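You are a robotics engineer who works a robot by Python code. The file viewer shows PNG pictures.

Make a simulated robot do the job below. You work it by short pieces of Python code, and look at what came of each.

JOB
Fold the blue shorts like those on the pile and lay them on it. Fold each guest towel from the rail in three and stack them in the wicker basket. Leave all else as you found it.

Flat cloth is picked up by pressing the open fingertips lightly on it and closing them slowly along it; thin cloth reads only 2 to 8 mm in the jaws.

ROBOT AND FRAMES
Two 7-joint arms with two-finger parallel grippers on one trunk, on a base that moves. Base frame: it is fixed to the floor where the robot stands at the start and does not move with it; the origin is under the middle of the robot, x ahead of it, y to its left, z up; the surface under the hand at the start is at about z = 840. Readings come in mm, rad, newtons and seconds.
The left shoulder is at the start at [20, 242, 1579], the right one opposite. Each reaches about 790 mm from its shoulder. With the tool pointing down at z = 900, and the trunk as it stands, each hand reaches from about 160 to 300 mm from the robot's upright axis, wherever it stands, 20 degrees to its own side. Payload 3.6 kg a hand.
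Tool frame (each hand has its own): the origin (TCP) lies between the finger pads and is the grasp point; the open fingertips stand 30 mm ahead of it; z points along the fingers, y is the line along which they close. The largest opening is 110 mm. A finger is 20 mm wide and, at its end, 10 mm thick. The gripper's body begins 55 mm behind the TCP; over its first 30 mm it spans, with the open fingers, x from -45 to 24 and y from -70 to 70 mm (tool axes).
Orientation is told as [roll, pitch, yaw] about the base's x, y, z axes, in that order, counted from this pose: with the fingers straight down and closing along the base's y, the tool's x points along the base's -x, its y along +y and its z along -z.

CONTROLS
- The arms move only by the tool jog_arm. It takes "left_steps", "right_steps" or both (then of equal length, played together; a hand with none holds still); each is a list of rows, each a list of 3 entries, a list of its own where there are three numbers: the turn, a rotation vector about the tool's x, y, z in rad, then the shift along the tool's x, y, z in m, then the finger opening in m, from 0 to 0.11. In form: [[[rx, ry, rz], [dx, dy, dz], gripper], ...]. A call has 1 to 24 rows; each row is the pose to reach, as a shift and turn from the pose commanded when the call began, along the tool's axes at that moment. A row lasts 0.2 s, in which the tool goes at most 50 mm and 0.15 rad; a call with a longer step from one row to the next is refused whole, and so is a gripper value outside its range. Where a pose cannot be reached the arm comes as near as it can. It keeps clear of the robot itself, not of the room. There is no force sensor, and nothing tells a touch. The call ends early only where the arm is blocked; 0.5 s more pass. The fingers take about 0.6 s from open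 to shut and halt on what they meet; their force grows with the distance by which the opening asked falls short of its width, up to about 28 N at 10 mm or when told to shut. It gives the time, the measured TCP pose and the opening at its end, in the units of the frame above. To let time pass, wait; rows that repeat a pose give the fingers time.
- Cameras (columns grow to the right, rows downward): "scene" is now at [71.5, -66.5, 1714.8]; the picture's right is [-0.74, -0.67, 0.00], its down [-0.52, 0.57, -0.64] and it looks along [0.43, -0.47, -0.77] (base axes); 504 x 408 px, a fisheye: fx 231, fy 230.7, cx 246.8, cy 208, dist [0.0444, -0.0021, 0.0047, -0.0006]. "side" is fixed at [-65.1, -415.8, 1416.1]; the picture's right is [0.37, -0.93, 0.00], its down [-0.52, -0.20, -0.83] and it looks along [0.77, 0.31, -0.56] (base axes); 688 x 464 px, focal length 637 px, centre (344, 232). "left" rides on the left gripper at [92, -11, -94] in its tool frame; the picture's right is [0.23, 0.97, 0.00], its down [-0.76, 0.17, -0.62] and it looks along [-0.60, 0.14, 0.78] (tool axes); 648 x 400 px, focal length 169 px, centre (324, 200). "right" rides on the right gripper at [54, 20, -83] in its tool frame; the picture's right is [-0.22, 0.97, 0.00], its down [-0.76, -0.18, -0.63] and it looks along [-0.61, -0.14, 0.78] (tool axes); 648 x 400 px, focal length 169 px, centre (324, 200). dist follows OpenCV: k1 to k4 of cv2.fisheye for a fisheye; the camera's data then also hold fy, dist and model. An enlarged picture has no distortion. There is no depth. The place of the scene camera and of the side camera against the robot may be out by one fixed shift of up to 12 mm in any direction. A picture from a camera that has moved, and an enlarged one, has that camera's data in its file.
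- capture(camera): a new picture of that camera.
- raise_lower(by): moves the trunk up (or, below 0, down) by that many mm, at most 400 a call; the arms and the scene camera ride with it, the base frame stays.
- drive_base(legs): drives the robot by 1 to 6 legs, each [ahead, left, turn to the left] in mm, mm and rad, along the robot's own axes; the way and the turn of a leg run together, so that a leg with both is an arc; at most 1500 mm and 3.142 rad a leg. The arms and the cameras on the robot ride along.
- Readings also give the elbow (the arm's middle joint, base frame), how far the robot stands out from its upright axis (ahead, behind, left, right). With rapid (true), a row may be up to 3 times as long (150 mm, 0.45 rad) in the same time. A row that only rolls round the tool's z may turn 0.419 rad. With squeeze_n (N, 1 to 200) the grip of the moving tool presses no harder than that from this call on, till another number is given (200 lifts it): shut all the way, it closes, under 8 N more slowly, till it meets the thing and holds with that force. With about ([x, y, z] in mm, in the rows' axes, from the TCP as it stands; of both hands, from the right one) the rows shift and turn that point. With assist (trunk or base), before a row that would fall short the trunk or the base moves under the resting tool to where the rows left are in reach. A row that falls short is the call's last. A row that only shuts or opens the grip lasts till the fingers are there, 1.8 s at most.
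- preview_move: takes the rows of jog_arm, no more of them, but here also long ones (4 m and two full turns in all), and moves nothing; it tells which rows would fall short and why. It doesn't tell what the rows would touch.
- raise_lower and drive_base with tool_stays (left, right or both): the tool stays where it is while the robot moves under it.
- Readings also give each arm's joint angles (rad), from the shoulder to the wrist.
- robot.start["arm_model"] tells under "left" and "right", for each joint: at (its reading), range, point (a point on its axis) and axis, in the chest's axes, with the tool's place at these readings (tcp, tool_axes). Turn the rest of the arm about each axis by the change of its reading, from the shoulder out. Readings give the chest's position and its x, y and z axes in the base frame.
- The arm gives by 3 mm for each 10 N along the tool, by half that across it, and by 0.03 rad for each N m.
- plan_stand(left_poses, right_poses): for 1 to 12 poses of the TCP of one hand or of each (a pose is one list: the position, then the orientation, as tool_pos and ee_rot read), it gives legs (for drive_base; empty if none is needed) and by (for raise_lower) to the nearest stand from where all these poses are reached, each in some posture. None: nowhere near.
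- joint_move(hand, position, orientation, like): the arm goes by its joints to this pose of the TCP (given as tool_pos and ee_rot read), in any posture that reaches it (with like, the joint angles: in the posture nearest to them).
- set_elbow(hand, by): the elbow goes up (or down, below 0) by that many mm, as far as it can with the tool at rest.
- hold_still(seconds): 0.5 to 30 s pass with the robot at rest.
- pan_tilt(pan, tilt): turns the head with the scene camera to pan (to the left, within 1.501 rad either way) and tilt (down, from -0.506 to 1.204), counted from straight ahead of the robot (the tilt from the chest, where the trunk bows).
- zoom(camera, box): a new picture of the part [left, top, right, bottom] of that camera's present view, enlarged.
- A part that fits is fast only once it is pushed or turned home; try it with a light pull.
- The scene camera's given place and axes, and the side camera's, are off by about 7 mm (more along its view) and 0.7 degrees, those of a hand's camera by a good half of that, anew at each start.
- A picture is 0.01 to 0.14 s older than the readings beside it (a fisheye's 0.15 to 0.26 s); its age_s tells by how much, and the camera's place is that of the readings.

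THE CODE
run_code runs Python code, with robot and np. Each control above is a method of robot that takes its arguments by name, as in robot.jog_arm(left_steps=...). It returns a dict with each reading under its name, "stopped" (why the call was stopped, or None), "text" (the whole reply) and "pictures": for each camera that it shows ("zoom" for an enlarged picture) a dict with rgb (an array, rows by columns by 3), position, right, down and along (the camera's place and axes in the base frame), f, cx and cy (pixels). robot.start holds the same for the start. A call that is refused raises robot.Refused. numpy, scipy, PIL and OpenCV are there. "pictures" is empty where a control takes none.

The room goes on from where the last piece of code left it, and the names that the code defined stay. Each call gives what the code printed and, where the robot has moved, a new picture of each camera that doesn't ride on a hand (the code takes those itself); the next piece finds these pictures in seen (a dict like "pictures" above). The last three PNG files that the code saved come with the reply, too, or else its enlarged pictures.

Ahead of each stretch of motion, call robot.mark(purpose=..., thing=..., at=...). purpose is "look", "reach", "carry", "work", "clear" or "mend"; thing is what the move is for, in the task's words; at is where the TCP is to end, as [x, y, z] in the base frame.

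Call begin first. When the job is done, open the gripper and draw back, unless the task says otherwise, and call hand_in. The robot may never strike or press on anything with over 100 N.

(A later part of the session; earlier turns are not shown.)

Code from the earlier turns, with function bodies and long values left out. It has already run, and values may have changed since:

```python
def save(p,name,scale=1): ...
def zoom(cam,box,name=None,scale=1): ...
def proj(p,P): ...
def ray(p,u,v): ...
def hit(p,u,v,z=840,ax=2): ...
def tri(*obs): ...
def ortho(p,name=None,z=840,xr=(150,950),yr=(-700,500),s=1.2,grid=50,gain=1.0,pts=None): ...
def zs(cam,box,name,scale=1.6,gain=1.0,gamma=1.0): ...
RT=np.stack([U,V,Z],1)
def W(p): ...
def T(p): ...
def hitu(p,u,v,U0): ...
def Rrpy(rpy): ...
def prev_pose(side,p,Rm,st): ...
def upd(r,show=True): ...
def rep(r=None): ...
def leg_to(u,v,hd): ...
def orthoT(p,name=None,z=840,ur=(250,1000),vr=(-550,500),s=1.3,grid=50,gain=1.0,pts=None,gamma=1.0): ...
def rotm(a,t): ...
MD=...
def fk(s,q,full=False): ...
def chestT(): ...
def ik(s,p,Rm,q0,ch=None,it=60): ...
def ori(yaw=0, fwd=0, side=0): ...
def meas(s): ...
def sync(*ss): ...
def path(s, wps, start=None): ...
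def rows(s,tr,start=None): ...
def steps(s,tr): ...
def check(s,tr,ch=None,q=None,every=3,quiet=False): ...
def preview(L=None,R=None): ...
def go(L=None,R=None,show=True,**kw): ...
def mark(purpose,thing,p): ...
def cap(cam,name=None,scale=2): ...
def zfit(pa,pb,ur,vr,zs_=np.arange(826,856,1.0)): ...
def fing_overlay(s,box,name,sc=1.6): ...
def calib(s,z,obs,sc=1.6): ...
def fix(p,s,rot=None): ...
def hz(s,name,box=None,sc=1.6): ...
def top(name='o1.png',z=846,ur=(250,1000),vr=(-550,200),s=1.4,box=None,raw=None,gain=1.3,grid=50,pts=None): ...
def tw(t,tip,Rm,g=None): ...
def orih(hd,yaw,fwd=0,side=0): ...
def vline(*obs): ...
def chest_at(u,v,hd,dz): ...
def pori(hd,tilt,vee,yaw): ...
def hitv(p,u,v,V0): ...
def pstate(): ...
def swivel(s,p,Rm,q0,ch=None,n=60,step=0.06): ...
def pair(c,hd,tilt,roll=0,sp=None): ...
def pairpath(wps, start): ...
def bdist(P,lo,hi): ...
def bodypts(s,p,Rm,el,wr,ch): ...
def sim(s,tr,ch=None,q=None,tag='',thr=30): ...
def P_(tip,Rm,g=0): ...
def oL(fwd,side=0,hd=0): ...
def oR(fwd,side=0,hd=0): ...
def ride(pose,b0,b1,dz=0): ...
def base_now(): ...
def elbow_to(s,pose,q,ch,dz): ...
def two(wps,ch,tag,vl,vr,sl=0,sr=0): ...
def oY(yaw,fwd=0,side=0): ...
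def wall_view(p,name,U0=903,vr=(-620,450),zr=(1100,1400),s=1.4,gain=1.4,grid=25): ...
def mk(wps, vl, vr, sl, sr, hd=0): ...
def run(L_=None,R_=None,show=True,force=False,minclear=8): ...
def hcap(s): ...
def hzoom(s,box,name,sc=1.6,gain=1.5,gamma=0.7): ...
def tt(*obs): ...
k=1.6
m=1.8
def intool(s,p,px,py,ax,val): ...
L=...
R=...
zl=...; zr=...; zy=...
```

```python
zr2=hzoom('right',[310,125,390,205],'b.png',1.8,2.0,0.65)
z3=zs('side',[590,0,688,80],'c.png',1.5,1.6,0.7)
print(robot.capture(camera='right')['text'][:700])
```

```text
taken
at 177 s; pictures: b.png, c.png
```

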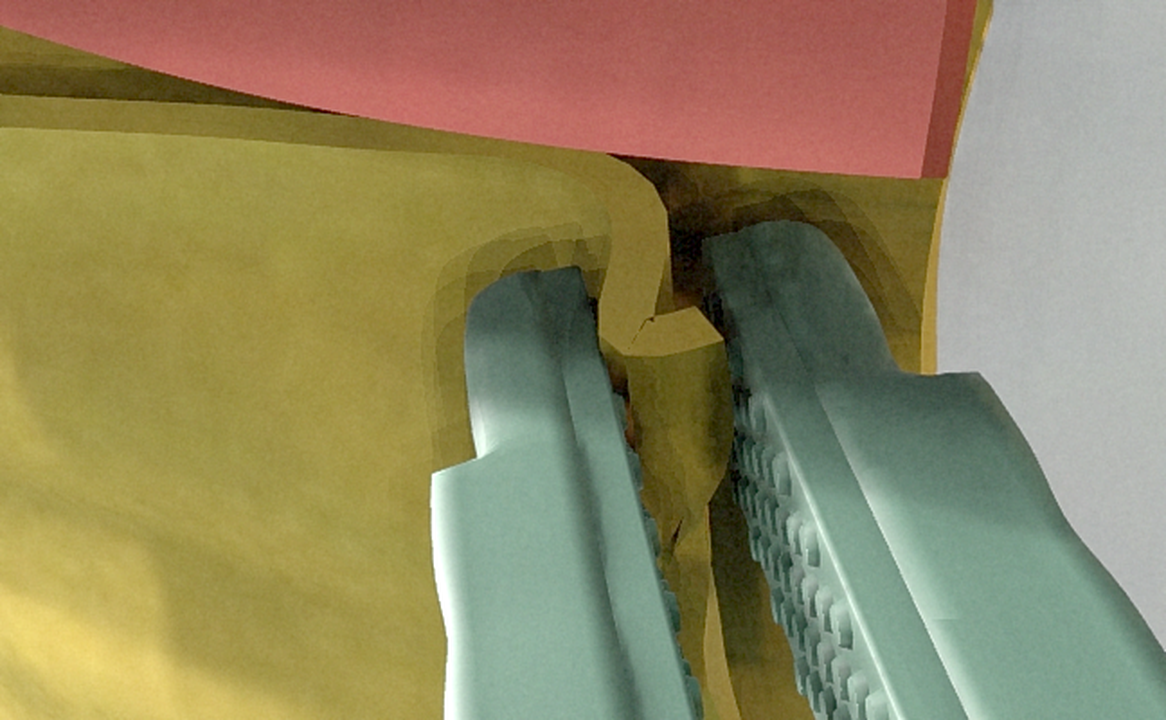

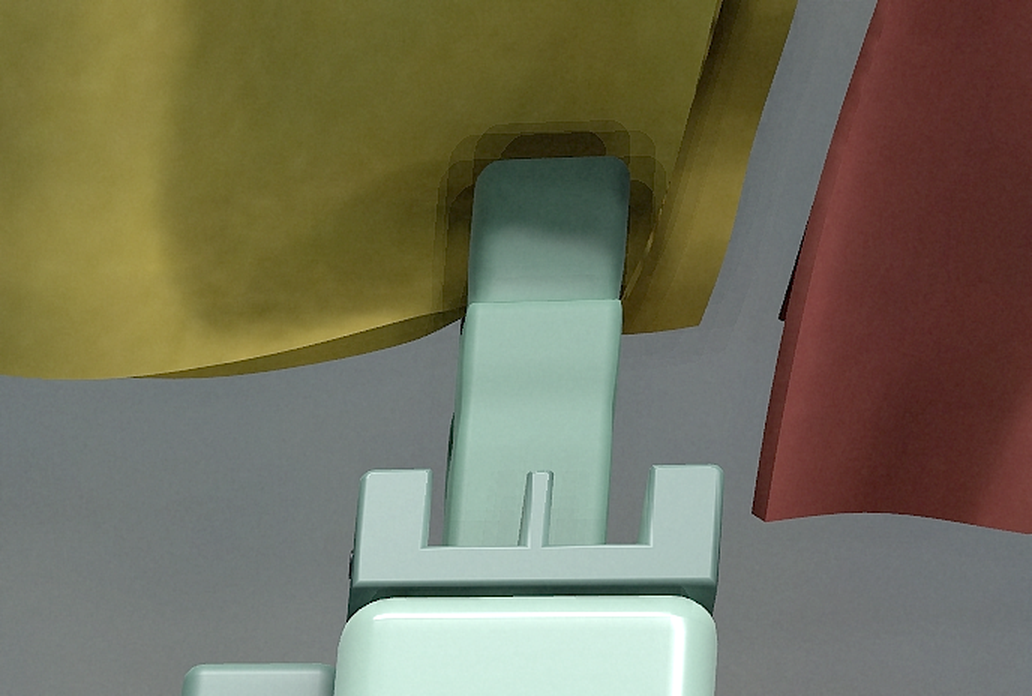

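```python
def mk2(wps,sl=-12,sr=12,hd=0):
    # wps: (row,u,z,lean,open,vl,vr[,du_right,dz_right])
    Lt=path('left',[(w[0],*P_([w[1],w[5],w[2]],oL(w[3],sl,hd),w[4])) for w in wps])
    Rt=path('right',[(w[0],*P_([w[1]+(w[7] if len(w)>7 else 0),w[6],w[2]+(w[8] if len(w)>8 else 0)],oR(w[3],sr,hd),w[4])) for w in wps])
    return Lt,Rt
for endw in [(18,620,1290,62,0,-110,-322),(18,580,1275,66,0,-110,-322),(18,560,1265,70,0,-110,-322)]:
    L,R=mk2([(6,820,1215,102,0,-112,-322,4,0),endw])
    print(endw);ql=sim('left',L);qr=sim('right',R);print(steps('left',L),steps('right',R))
print(MD['left']['rng'])
```

```text
(18, 620, 1290, 62, 0, -110, -322)
   l err 0 lim 0.51 (2, 1) elb end [ 451.  183. 1242.] vmax 187.0 q [ 2.14  0.4  -1.01  1.93  1.83 -2.16  0.41] {}
   r err 0 lim 0.19 (1, 18) elb end [ 332. -627. 1307.] vmax -507.0 q [ 2.78  0.88 -1.74  2.08  1.89 -1.45  0.07] {}
(np.float64(23.9), np.float64(0.087)) (np.float64(24.6), np.float64(0.087))
(18, 580, 1275, 66, 0, -110, -322)
   l err 0 lim 0.38 (4, 18) elb end [ 446.  192. 1244.] vmax 192.0 q [ 2.15  0.43 -1.02  2.13  1.87 -2.25  0.6 ] {}
   r err 0 lim 0.18 (1, 18) elb end [ 321. -642. 1295.] vmax -507.0 q [ 2.78  0.95 -1.67  2.28  1.84 -1.53  0.23] {}
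(np.float64(24.9), np.float64(0.087)) (np.float64(25.3), np.float64(0.087))
(18, 560, 1265, 70, 0, -110, -322)
   l err 0 lim 0.26 (4, 18) elb end [ 445.  195. 1243.] vmax 195.0 q [ 2.15  0.44 -1.03  2.26  1.87 -2.31  0.72] {}
   r err 0 lim 0.1 (4, 18) elb end [ 317. -650. 1287.] vmax -506.0 q [ 2.78  0.99 -1.64  2.41  1.78 -1.57  0.34] {}
(np.float64(26.5), np.float64(0.087)) (np.float64(26.9), np.float64(0.087))
[[-1.15192  2.96706]
 [-0.40143  2.56563]
 [-2.56563  2.56563]
 [ 0.03491  2.51327]
 [-2.86234  2.86234]
 [-2.86234  2.86234]
 [-3.00197  3.00197]]
at 177 s; pictures: none, as the robot has not moved
```

```python
L,R=mk2([(6,820,1215,102,0,-112,-322,4,0),(18,590,1280,64,0,-110,-322)])
check('left',L,every=1);check('right',R,every=1)
print(MD['left']['ax'].round(2),MD['left']['at'],MD['left']['pt'].round())
```

```text
l 1 [ 885. -107. 1152.] err 0.1 0.0 elb [ 489.   90. 1060.] q [ 1.56  0.11 -1.37  0.84 -1.09 -0.84  0.98]
   l 2 [ 870. -107. 1162.] err 0.1 0.0 elb [ 486.  116. 1057.] q [ 1.54  0.19 -1.3   1.05 -0.89 -0.79  0.7 ]
   l 3 [ 851. -106. 1174.] err 0.0 0.0 elb [ 482.  138. 1058.] q [ 1.54  0.26 -1.26  1.24 -0.61 -0.8   0.42]
   l 4 [ 831. -106. 1187.] err 0.0 0.0 elb [ 479.  155. 1067.] q [ 1.56  0.32 -1.25  1.41 -0.31 -0.88  0.21]
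   l 5 [ 810. -106. 1199.] err 0.1 0.0 elb [ 477.  168. 1078.] q [ 1.6   0.36 -1.23  1.54 -0.06 -0.98  0.09]
   l 6 [ 791. -106. 1209.] err 0.0 0.0 elb [ 476.  177. 1087.] q [ 1.62  0.39 -1.21  1.64  0.14 -1.09  0.02]
   l 7 [ 772. -106. 1218.] err 0.0 0.0 elb [ 475.  183. 1096.] q [ 1.65  0.41 -1.19  1.73  0.3  -1.2  -0.02]
   l 8 [ 752. -105. 1227.] err 0.0 0.0 elb [ 474.  186. 1104.] q [ 1.67  0.42 -1.16  1.8   0.46 -1.32 -0.03]
   l 9 [ 730. -105. 1235.] err 0.0 0.0 elb [ 474.  188. 1113.] q [ 1.7   0.42 -1.12  1.87  0.63 -1.46 -0.03]
   l 10 [ 708. -105. 1244.] err 0.0 0.0 elb [ 474.  188. 1123.] q [ 1.73  0.42 -1.07  1.93  0.79 -1.6  -0.  ]
   l 11 [ 685. -105. 1253.] err 0.0 0.0 elb [ 475.  186. 1134.] q [ 1.76  0.41 -1.03  1.98  0.96 -1.75  0.05]
   l 12 [ 663. -105. 1261.] err 0.0 0.0 elb [ 475.  183. 1147.] q [ 1.81  0.4  -1.    2.01  1.12 -1.89  0.12]
   l 13 [ 641. -104. 1269.] err 0.0 0.0 elb [ 474.  182. 1163.] q [ 1.86  0.39 -0.97  2.04  1.29 -2.01  0.21]
   l 14 [ 621. -104. 1275.] err 0.0 0.0 elb [ 470.  182. 1182.] q [ 1.92  0.39 -0.97  2.05  1.46 -2.11  0.31]
   l 15 [ 603. -104. 1281.] err 0.0 0.0 elb [ 465.  184. 1202.] q [ 1.99  0.4  -0.98  2.06  1.6  -2.17  0.4 ]
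   l 16 [ 587. -104. 1286.] err 0.0 0.0 elb [ 458.  187. 1221.] q [ 2.06  0.41 -0.99  2.06  1.72 -2.2   0.46]
   l 17 [ 574. -104. 1290.] err 0.0 0.0 elb [ 451.  189. 1235.] q [ 2.12  0.42 -1.    2.07  1.82 -2.22  0.51]
   l 18 [ 564. -104. 1293.] err 0.0 0.0 elb [ 446.  190. 1246.] q [ 2.16  0.43 -1.01  2.07  1.88 -2.22  0.55]
   r 1 [ 893. -327. 1154.] err 0.0 0.0 elb [ 498. -507. 1125.] q [ 1.82  0.44 -1.94  1.07 -0.68 -1.1   1.28]
   r 2 [ 877. -328. 1164.] err 0.0 0.0 elb [ 489. -530. 1141.] q [ 1.88  0.52 -1.93  1.24 -0.57 -1.07  1.14]
   r 3 [ 858. -328. 1175.] err 0.0 0.0 elb [ 477. -552. 1158.] q [ 1.94  0.6  -1.93  1.42 -0.42 -1.04  0.99]
   r 4 [ 837. -328. 1187.] err 0.0 0.0 elb [ 464. -570. 1176.] q [ 2.02  0.66 -1.94  1.58 -0.24 -1.02  0.84]
   r 5 [ 815. -328. 1199.] err 0.0 0.0 elb [ 450. -584. 1194.] q [ 2.1   0.71 -1.94  1.7  -0.05 -1.01  0.72]
   r 6 [ 795. -328. 1209.] err 0.0 0.0 elb [ 438. -595. 1209.] q [ 2.18  0.75 -1.95  1.8   0.11 -1.02  0.63]
   r 7 [ 776. -328. 1218.] err 0.0 0.0 elb [ 426. -603. 1223.] q [ 2.25  0.79 -1.96  1.89  0.27 -1.03  0.55]
   r 8 [ 755. -328. 1226.] err 0.0 0.0 elb [ 413. -610. 1236.] q [ 2.33  0.81 -1.97  1.97  0.44 -1.06  0.49]
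   r 9 [ 732. -328. 1235.] err 0.0 0.0 elb [ 399. -616. 1249.] q [ 2.41  0.84 -1.97  2.03  0.61 -1.08  0.42]
   r 10 [ 709. -328. 1244.] err 0.0 0.0 elb [ 385. -622. 1261.] q [ 2.49  0.86 -1.97  2.09  0.79 -1.11  0.36]
   r 11 [ 686. -328. 1253.] err 0.0 0.0 elb [ 371. -626. 1271.] q [ 2.57  0.88 -1.95  2.14  0.97 -1.15  0.3 ]
   r 12 [ 664. -328. 1261.] err 0.0 0.0 elb [ 359. -630. 1279.] q [ 2.63  0.89 -1.93  2.17  1.15 -1.19  0.25]
   r 13 [ 642. -328. 1268.] err 0.0 0.0 elb [ 349. -633. 1285.] q [ 2.68  0.91 -1.89  2.19  1.31 -1.25  0.21]
   r 14 [ 621. -328. 1275.] err 0.0 0.0 elb [ 341. -635. 1289.] q [ 2.71  0.92 -1.84  2.21  1.47 -1.31  0.19]
   r 15 [ 603. -328. 1281.] err 0.0 0.0 elb [ 334. -636. 1293.] q [ 2.74  0.92 -1.79  2.21  1.61 -1.37  0.17]
   r 16 [ 587. -328. 1286.] err 0.0 0.0 elb [ 330. -637. 1295.] q [ 2.76  0.93 -1.75  2.21  1.72 -1.43  0.17]
   r 17 [ 574. -328. 1290.] err 0.0 0.0 elb [ 326. -637. 1297.] q [ 2.78  0.93 -1.72  2.21  1.82 -1.48  0.17]
   r 18 [ 564. -328. 1293.] err 0.0 0.0 elb [ 324. -638. 1299.] q [ 2.79  0.93 -1.69  2.21  1.88 -1.51  0.18]
[[ 0.   -1.    0.  ]
 [ 0.94  0.    0.34]
 [-0.34  0.12  0.93]
 [-0.7  -0.69 -0.17]
 [-0.7   0.71 -0.02]
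 [-0.86 -0.13  0.5 ]
 [-0.01  0.    1.  ]] [ 0.344   -0.11589 -0.79744  1.27147  0.79325 -1.93889  1.42803] [[  20.  174.    0.]
 [  20.  242.    0.]
 [  51.  231.  -87.]
 [ 142.  185. -282.]
 [ 211.  122. -309.]
 [ 348.  -17. -304.]
 [ 348.  -17. -359.]]
at 177 s; pictures: none, as the robot has not moved
```

```python
L,R=mk2([(8,820,1215,102,0,-112,-322,4,0),(20,590,1280,64,0,-110,-322)])
mark('carry','yellow guest towel',L[-1][0])
if run(L,R):
    hz('left','a.png');hz('right','b.png');cap('scene','c.png',2)
```

```text
l err 0 lim 0.45 (4, 19) elb end [ 446.  190. 1246.] vmax 190.0 q [ 2.16  0.43 -1.01  2.07  1.88 -2.22  0.55] {}
   r err 0 lim 0.18 (1, 20) elb end [ 323. -638. 1299.] vmax -500.0 q [ 2.79  0.93 -1.69  2.21  1.88 -1.51  0.18] {}
t 182.0 base [  95.8 -171.9] 1.9 chest [ 171.5 -168.9 1128.6] pitch 11.8 out [500.0, 300.0, 430.0, 540.0]
  left [ 562.4 -103.6 1291.8] z [ 0.88 -0.21 -0.43] y [0.44 0.   0.9 ] open 2.9 elbow [ 436.6  197.3 1257.9] q [ 2.2   0.46 -1.07  2.08  1.87 -2.15  0.54]
  right [ 562.3 -327.8 1292.2] z [ 0.88  0.21 -0.43] y [-0.44 -0.   -0.9 ] open 7.6 elbow [ 341.4 -637.6 1285.8] q [ 2.65  0.93 -1.54  2.22  1.89 -1.63  0.21]
at 183 s; pictures: scene, side, a.png, b.png, c.png
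```

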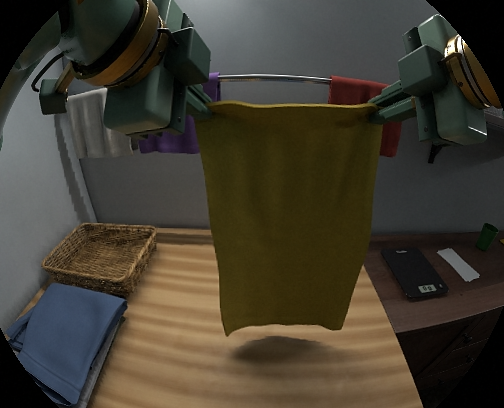

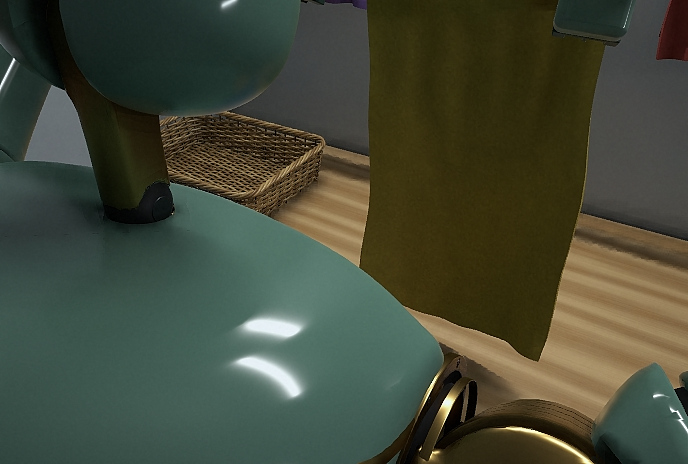

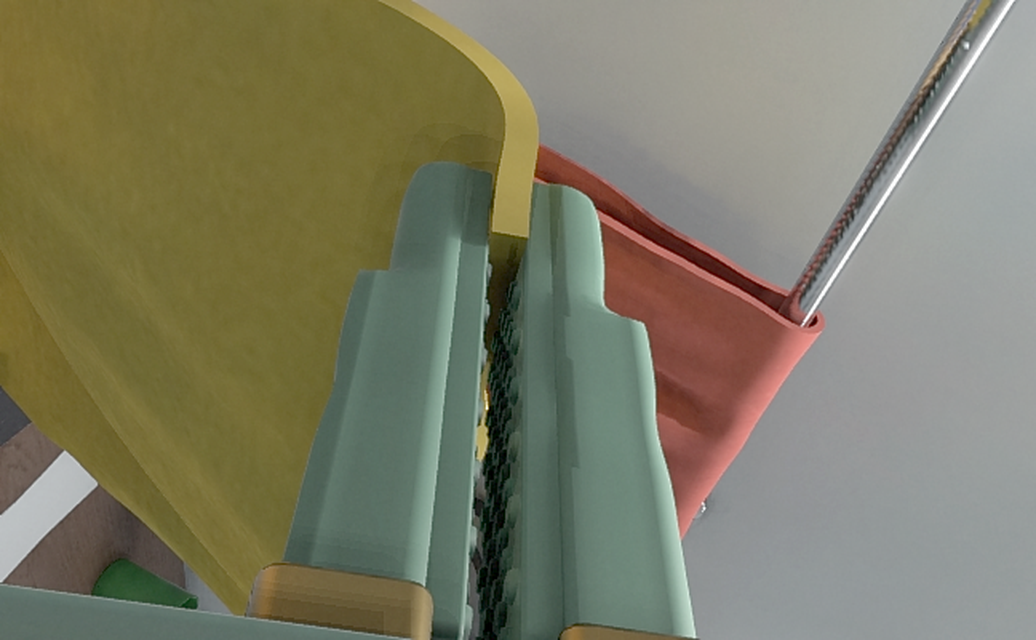

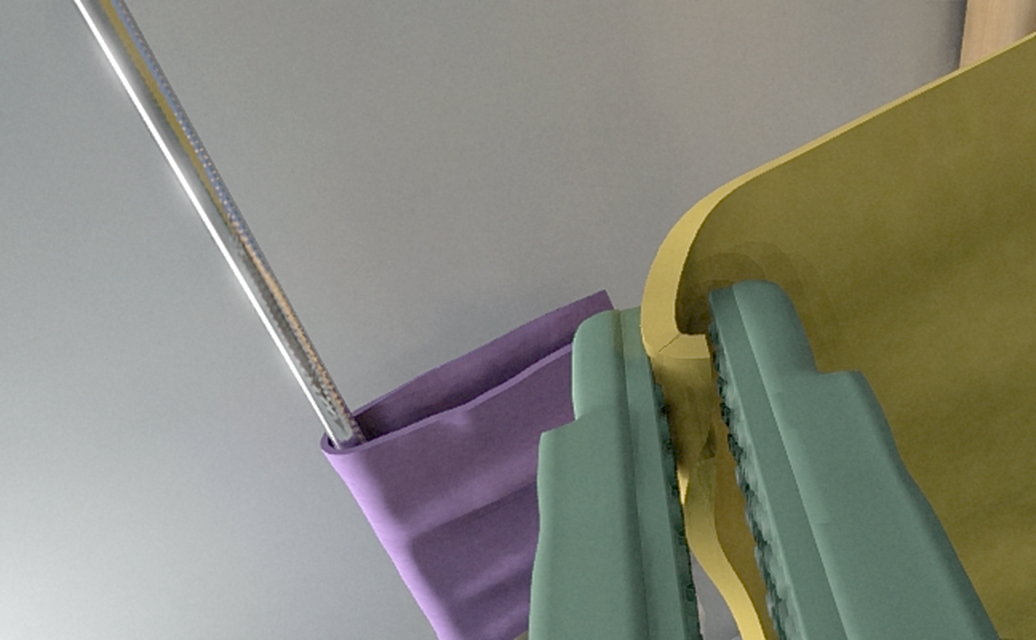

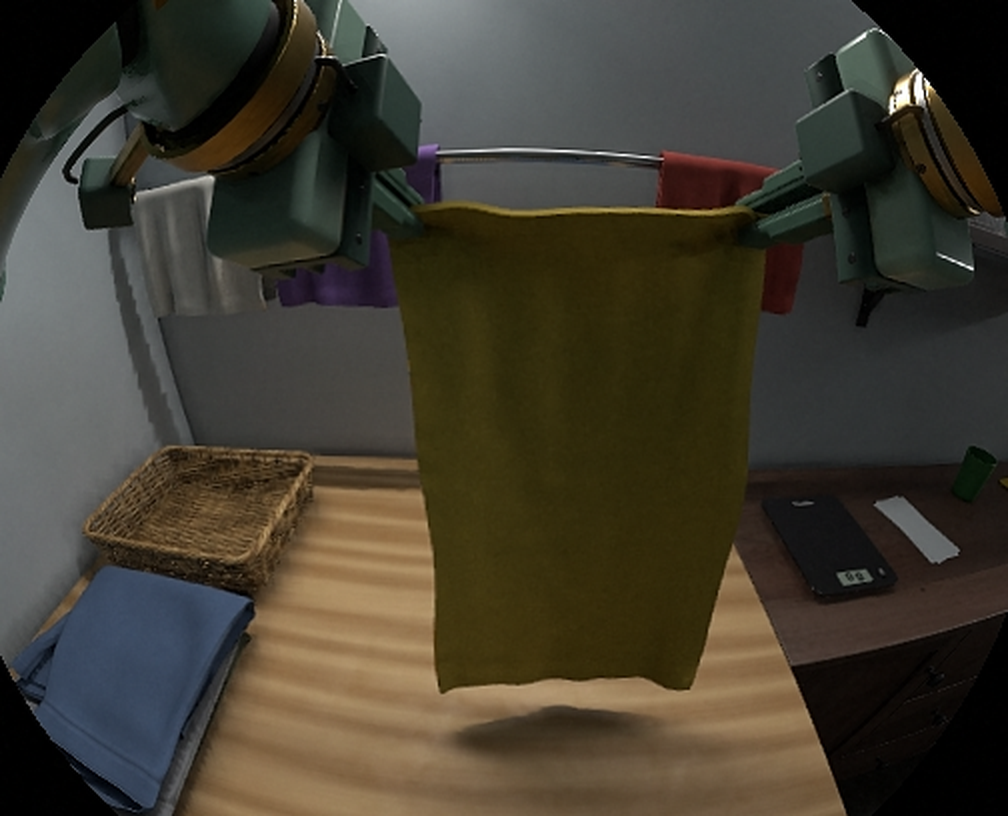

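```python
sc=cap('scene');sd=cap('side');hl=hcap('left');hr=hcap('right')
save(hl,'a.png',2);save(hr,'b.png',2)
zy=zs('scene',[200,290,370,380],'c.png',1.8,1.5,0.8)
print(tt((sc,345,344.5),(sd,539,361)))
for U0 in (570,590,610): print(U0,hitu(sc,220,346.5,U0),hitu(sc,345,344.5,U0),hitu(sc,280,339.5,U0))
```

```text
(array([ 514.9, -340.8,  922.2]), [13.7, 13.7])
570 [570.  -92.3 791.7] [ 570.  -387.8  790.2] [ 570.  -225.6  833.8]
590 [590.  -86.8 752.5] [ 590.  -405.1  751. ] [ 590.  -230.4  797.9]
610 [610.  -81.2 713.4] [ 610.  -422.4  711.7] [ 610.  -235.2  762. ]
at 187 s; pictures: a.png, b.png, c.png
```

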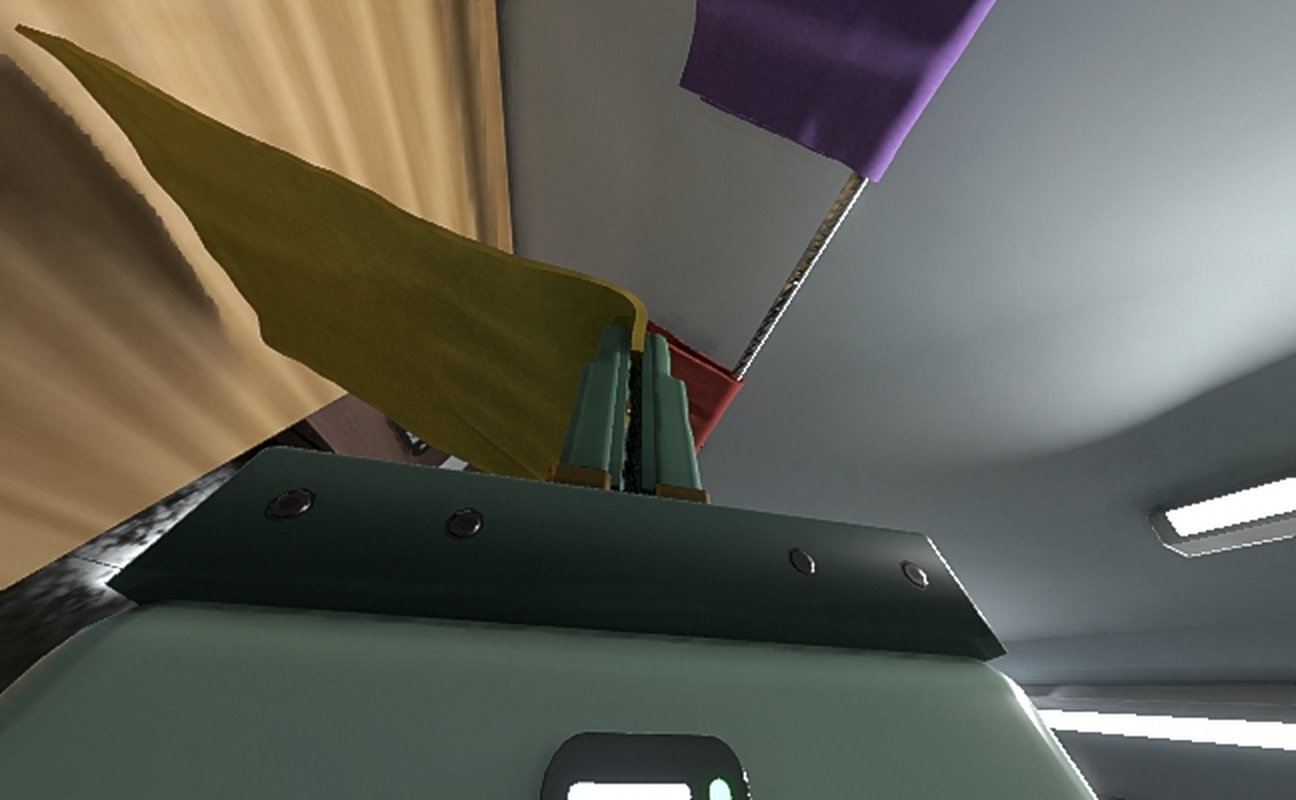

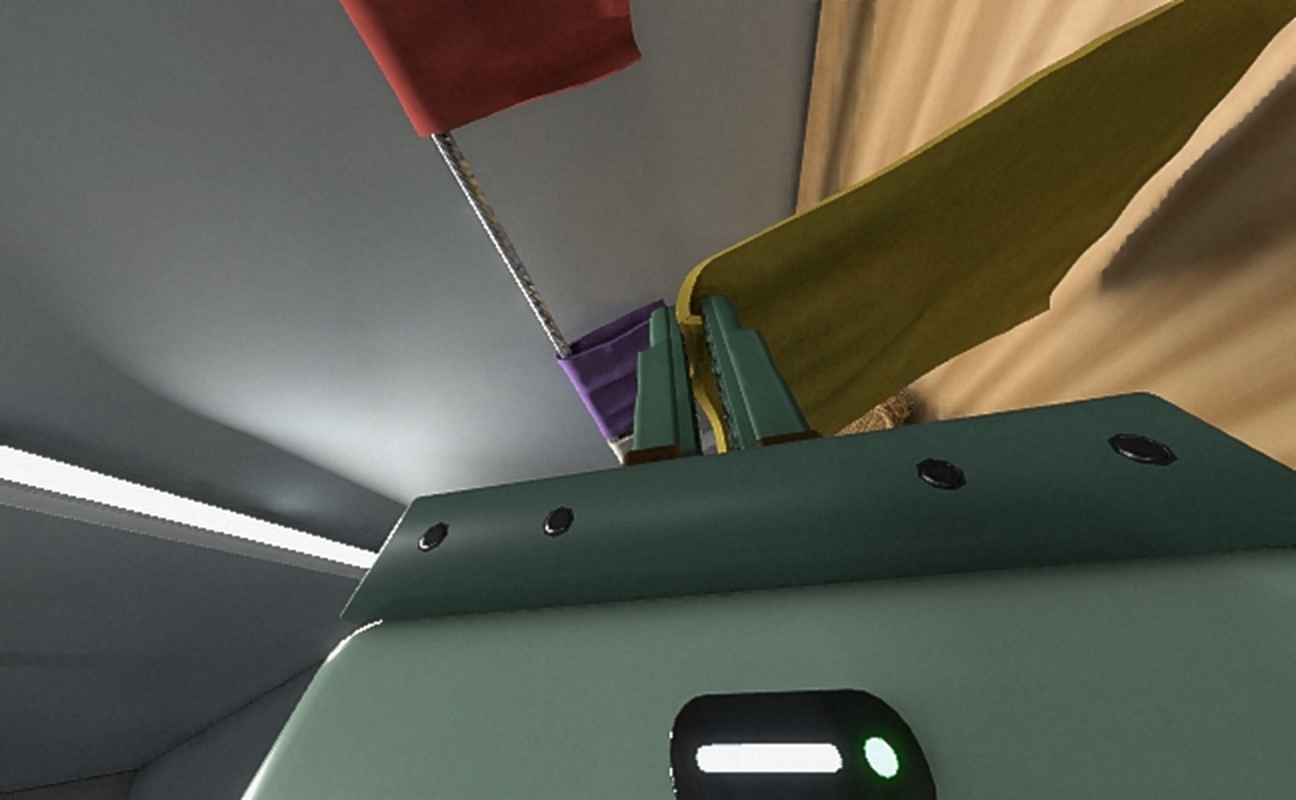

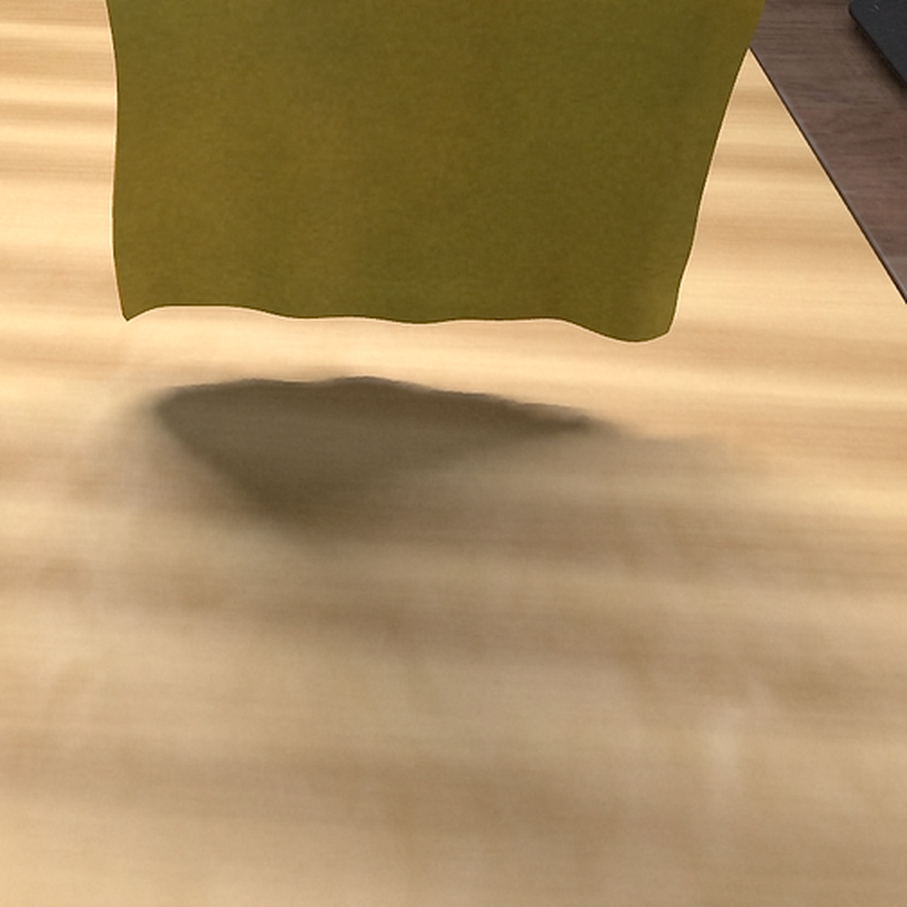

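```python
import time
time.sleep(2.5)
sc=cap('scene','c.png',2);hl=hcap('left');hr=hcap('right');sd=cap('side')
save(hl,'a.png',2);save(sd,'b.png',2)
```

```text
at 187 s; pictures: c.png, a.png, b.png
```

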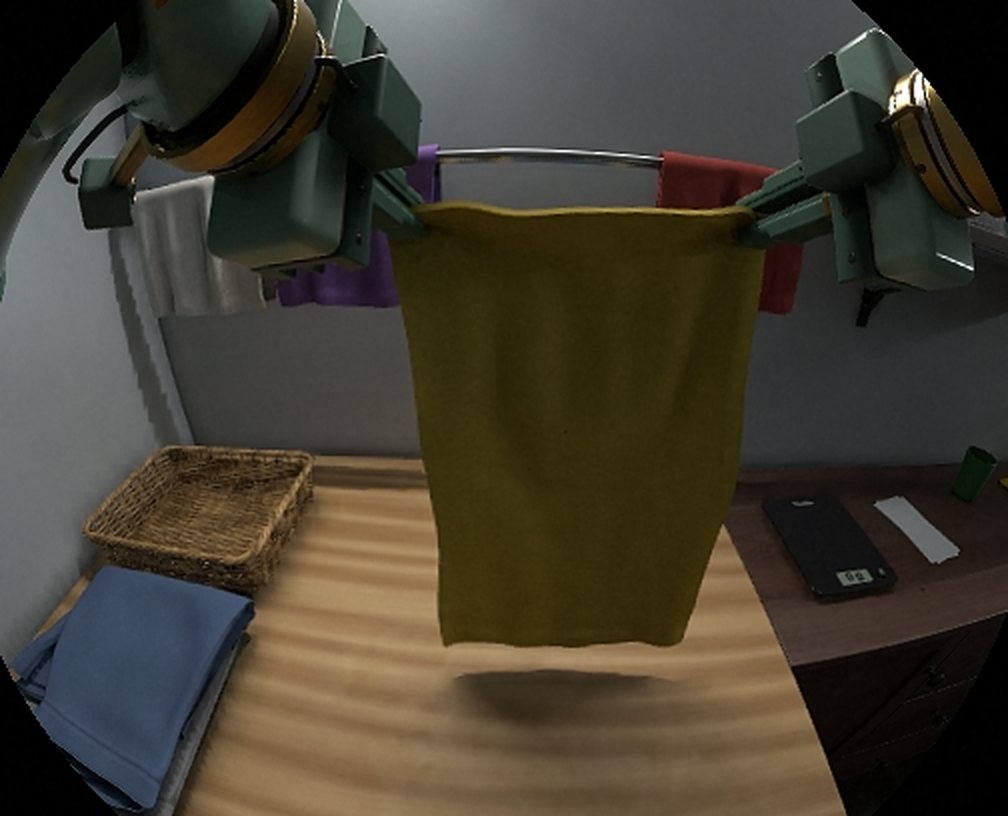

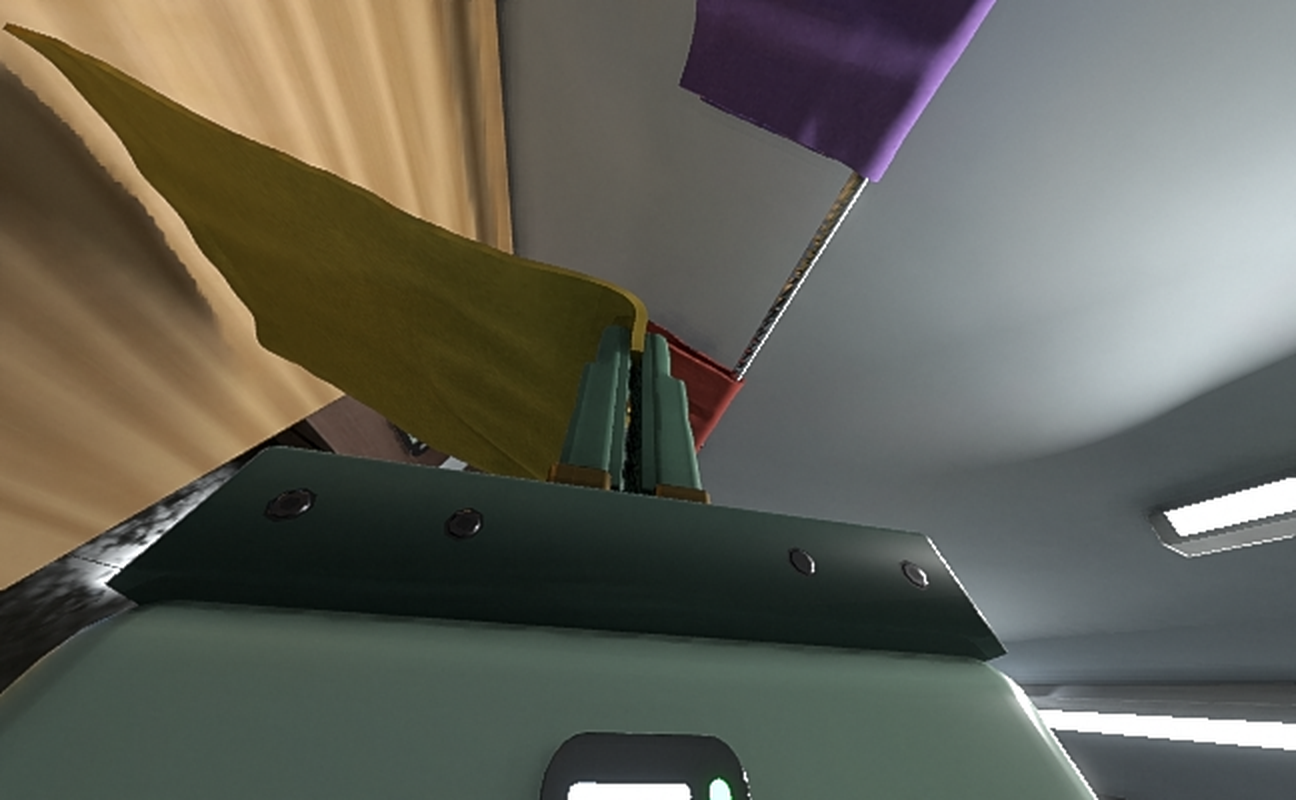

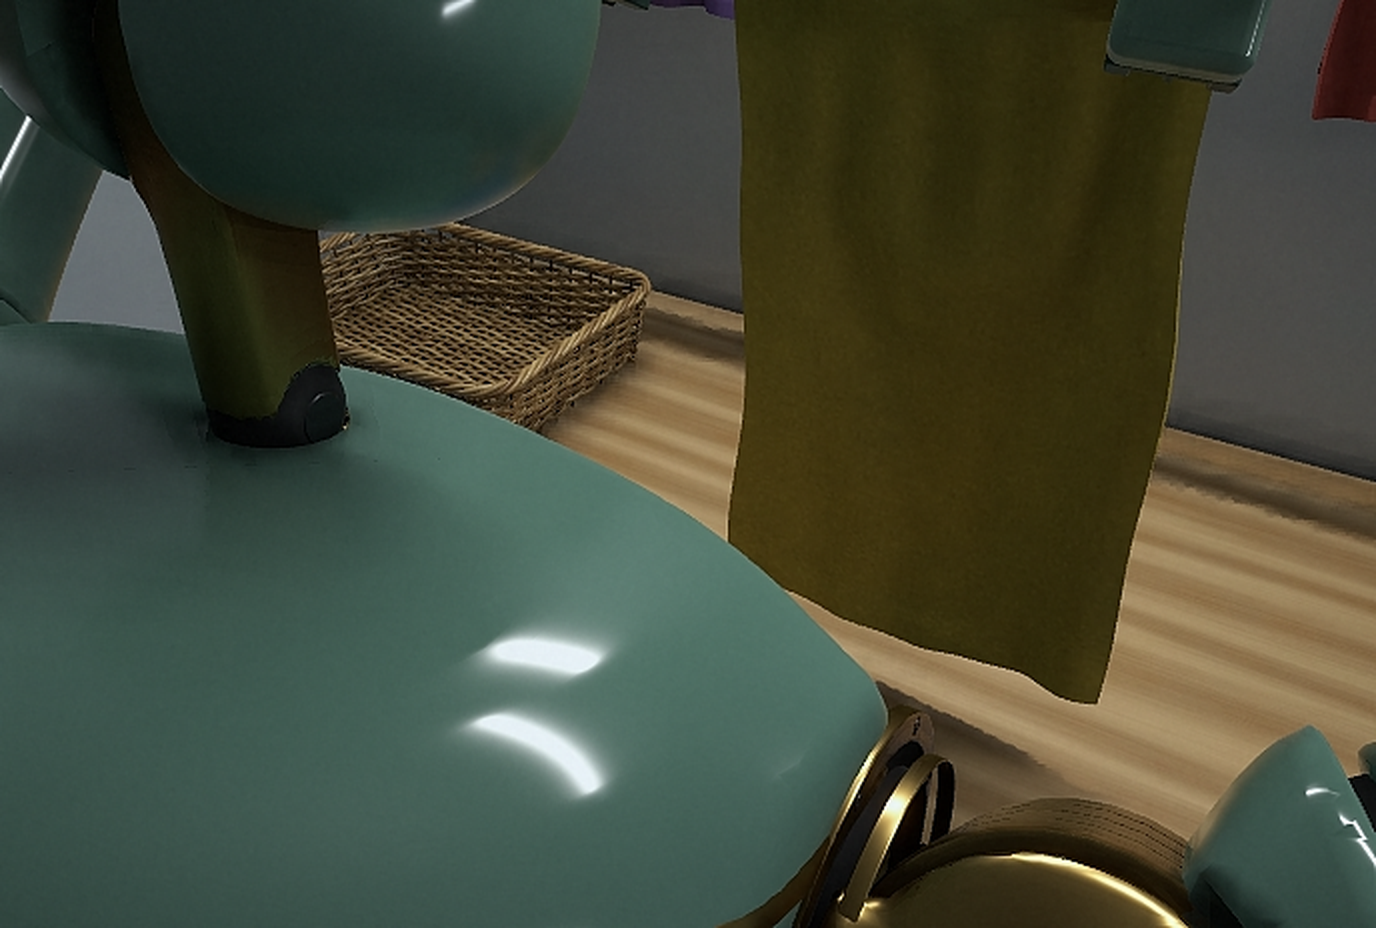

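```python
print('BL',tt((sc,443/2,646/2),(hl,5/2,27/2)))
print('BR',tt((sc,682/2,643/2),(hl,260/2,343/2)),tt((sc,682/2,643/2),(sd,1098/2,703/2)),tt((hl,260/2,343/2),(sd,1098/2,703/2)))
print('BL r',tt((sc,443/2,646/2),(hr,1050/2,308/2)))
```

```text
BL (array([ 567.3, -107.1,  903.3]), [3.0, 3.0])
BR (array([ 569.9, -343.9,  890.3]), [4.9, 4.9]) (array([ 572.4, -347.7,  898.6]), [3.8, 3.8]) (array([ 572.3, -344.2,  894. ]), [8.5, 8.5])
BL r (array([ 587.7, -100.8,  864.2]), [2.5, 2.5])
at 187 s; pictures: none, as the robot has not moved
```

```python
L,R=mk2([(9,775,1252,70,0,-110,-322),(13,728,1193,58,0,-110,-322),(18,610,1085,36,0,-110,-322),(24,492,972,8,0,-110,-322)])
ql=sim('left',L);qr=sim('right',R);print(steps('left',L),steps('right',R))
S={'left':list(L[-1]),'right':list(R[-1])}
for s,q,o,v,sd in (('left',ql,oL,-110,-12),('right',qr,oR,-322,12)):
    tr=path(s,[tw(5,[545,v,925],o(-8,sd),0),tw(10,[608,v,858],o(-25,sd),0)],S[s]);sim(s,tr,None,q,'fold1')
check('left',L);check('right',R)
preview(L,R)
```

```text
l err 0 lim 0.29 (4, 24) elb end [ 461.  214. 1107.] vmax 214.0 q [ 1.68  0.52 -1.25  2.23  2.18 -2.01  0.73] {}
   r err 0 lim 0.11 (4, 24) elb end [ 384. -645. 1219.] vmax -598.0 q [ 2.32  0.97 -1.92  2.4   2.15 -1.41  0.24] {}
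(np.float64(32.4), np.float64(0.097)) (np.float64(32.4), np.float64(0.097))
  fold1 l err 0 lim 0.33 (4, 1) elb end [ 481.  126. 1048.] vmax 214.0 q [ 1.5   0.22 -1.31  1.12  2.48 -2.18  0.11] {}
  fold1 r err 0 lim 0.16 (4, 1) elb end [ 482. -545. 1125.] vmax -545.0 q [ 1.81  0.57 -1.86  1.34  2.67 -1.79 -0.26] {}
   l 3 [ 634. -104. 1289.] err 0.0 0.0 elb [ 465.  180. 1207.] q [ 2.    0.39 -0.99  1.92  1.58 -2.06  0.26]
   l 6 [ 711. -104. 1278.] err 0.0 0.0 elb [ 480.  159. 1169.] q [ 1.87  0.31 -0.94  1.7   1.28 -1.84 -0.05]
   l 9 [ 747. -104. 1262.] err 0.1 0.0 elb [ 484.  151. 1154.] q [ 1.82  0.29 -0.95  1.6   1.15 -1.69 -0.17]
   l 12 [ 718. -104. 1225.] err 0.0 0.0 elb [ 482.  161. 1146.] q [ 1.79  0.32 -0.96  1.7   1.33 -1.86 -0.02]
   l 15 [ 663. -104. 1171.] err 0.0 0.0 elb [ 476.  180. 1142.] q [ 1.79  0.39 -1.02  1.88  1.62 -2.04  0.25]
   l 18 [ 593. -104. 1109.] err 0.0 0.0 elb [ 467.  201. 1144.] q [ 1.8   0.47 -1.13  2.07  1.91 -2.1   0.53]
   l 21 [ 530. -104. 1046.] err 0.0 0.0 elb [ 463.  211. 1130.] q [ 1.76  0.5  -1.21  2.18  2.1  -2.06  0.68]
   l 24 [ 488. -104. 1001.] err 0.3 0.0 elb [ 461.  214. 1107.] q [ 1.68  0.52 -1.25  2.23  2.18 -2.01  0.73]
   r 3 [ 634. -328. 1289.] err 0.0 0.0 elb [ 366. -627. 1278.] q [ 2.55  0.89 -1.62  2.07  1.66 -1.44  0.07]
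   r 6 [ 711. -328. 1278.] err 0.0 0.0 elb [ 396. -608. 1267.] q [ 2.44  0.81 -1.68  1.86  1.46 -1.25 -0.07]
   r 9 [ 747. -328. 1262.] err 0.1 0.0 elb [ 412. -598. 1257.] q [ 2.36  0.77 -1.7   1.77  1.36 -1.15 -0.12]
   r 12 [ 718. -328. 1225.] err 0.0 0.0 elb [ 404. -608. 1255.] q [ 2.38  0.81 -1.72  1.87  1.5  -1.23 -0.07]
   r 15 [ 663. -328. 1171.] err 0.0 0.0 elb [ 390. -623. 1252.] q [ 2.41  0.87 -1.76  2.04  1.7  -1.35  0.03]
   r 18 [ 593. -328. 1109.] err 0.0 0.0 elb [ 378. -637. 1245.] q [ 2.43  0.93 -1.81  2.23  1.9  -1.43  0.16]
   r 21 [ 530. -328. 1046.] err 0.0 0.0 elb [ 378. -643. 1233.] q [ 2.39  0.96 -1.87  2.35  2.06 -1.44  0.23]
   r 24 [ 488. -328. 1001.] err 0.0 0.0 elb [ 384. -645. 1219.] q [ 2.32  0.97 -1.92  2.4   2.15 -1.41  0.24]
left 24 max step (np.float64(32.4), np.float64(0.097))
right 24 max step (np.float64(32.4), np.float64(0.097))
every row is in reach
at 187 s; pictures: scene, side
```

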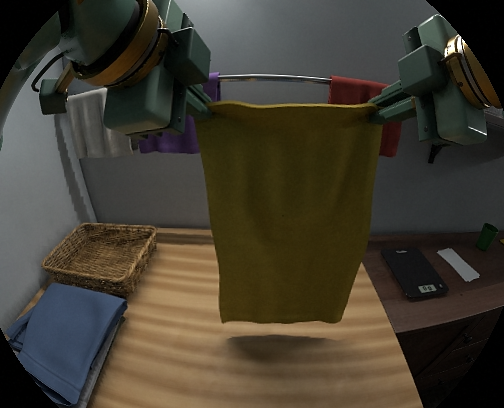

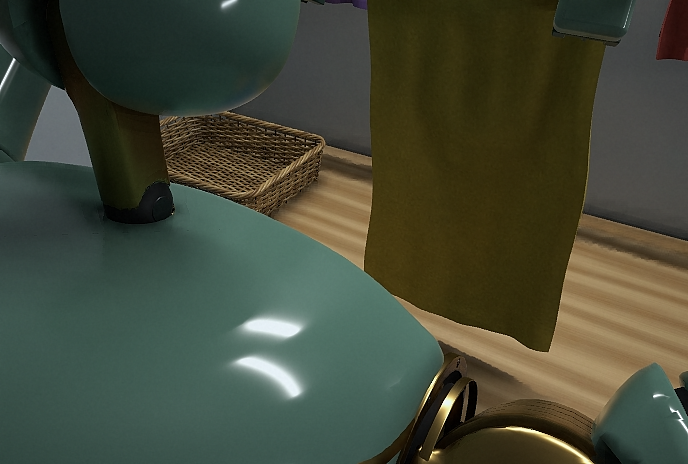

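```python
L,R=mk2([(9,775,1252,70,0,-90,-302),(13,728,1193,58,0,-90,-302),(18,610,1085,36,0,-90,-302),(24,492,974,8,0,-90,-302)])
mark('work','yellow guest towel',L[-1][0])
if run(L,R):
    zt=top('a.png',843,(400,900),(-420,30),2.0,raw='b.png');cap('left','c.png',2)
```

```text
l err 0 lim 0.26 (4, 24) elb end [ 450.  234. 1108.] vmax 234.0 q [ 1.68  0.59 -1.24  2.26  2.2  -2.    0.69] {}
   r err 0 lim 0.13 (4, 24) elb end [ 399. -627. 1229.] vmax -585.0 q [ 2.32  0.89 -1.91  2.39  2.14 -1.39  0.29] {}
t 192.6 base [  95.8 -171.9] 1.9 chest [ 171.6 -168.9 1128. ] pitch 11.9 out [440.0, 300.0, 460.0, 540.0]
  left [ 486.3  -84.2 1002.3] z [ 0.14 -0.21 -0.97] y [ 0.99 -0.    0.14] open 2.9 elbow [ 449.   237.7 1122. ] q [ 1.74  0.6  -1.3   2.26  2.18 -1.92  0.65]
  right [ 486.7 -307.7 1003.8] z [ 0.14  0.2  -0.97] y [-0.99  0.   -0.14] open 2.9 elbow [ 404.9 -629.1 1211.9] q [ 2.23  0.9  -1.8   2.39  2.15 -1.47  0.35]
at 193 s; pictures: scene, side, b.png, a.png, c.png
```

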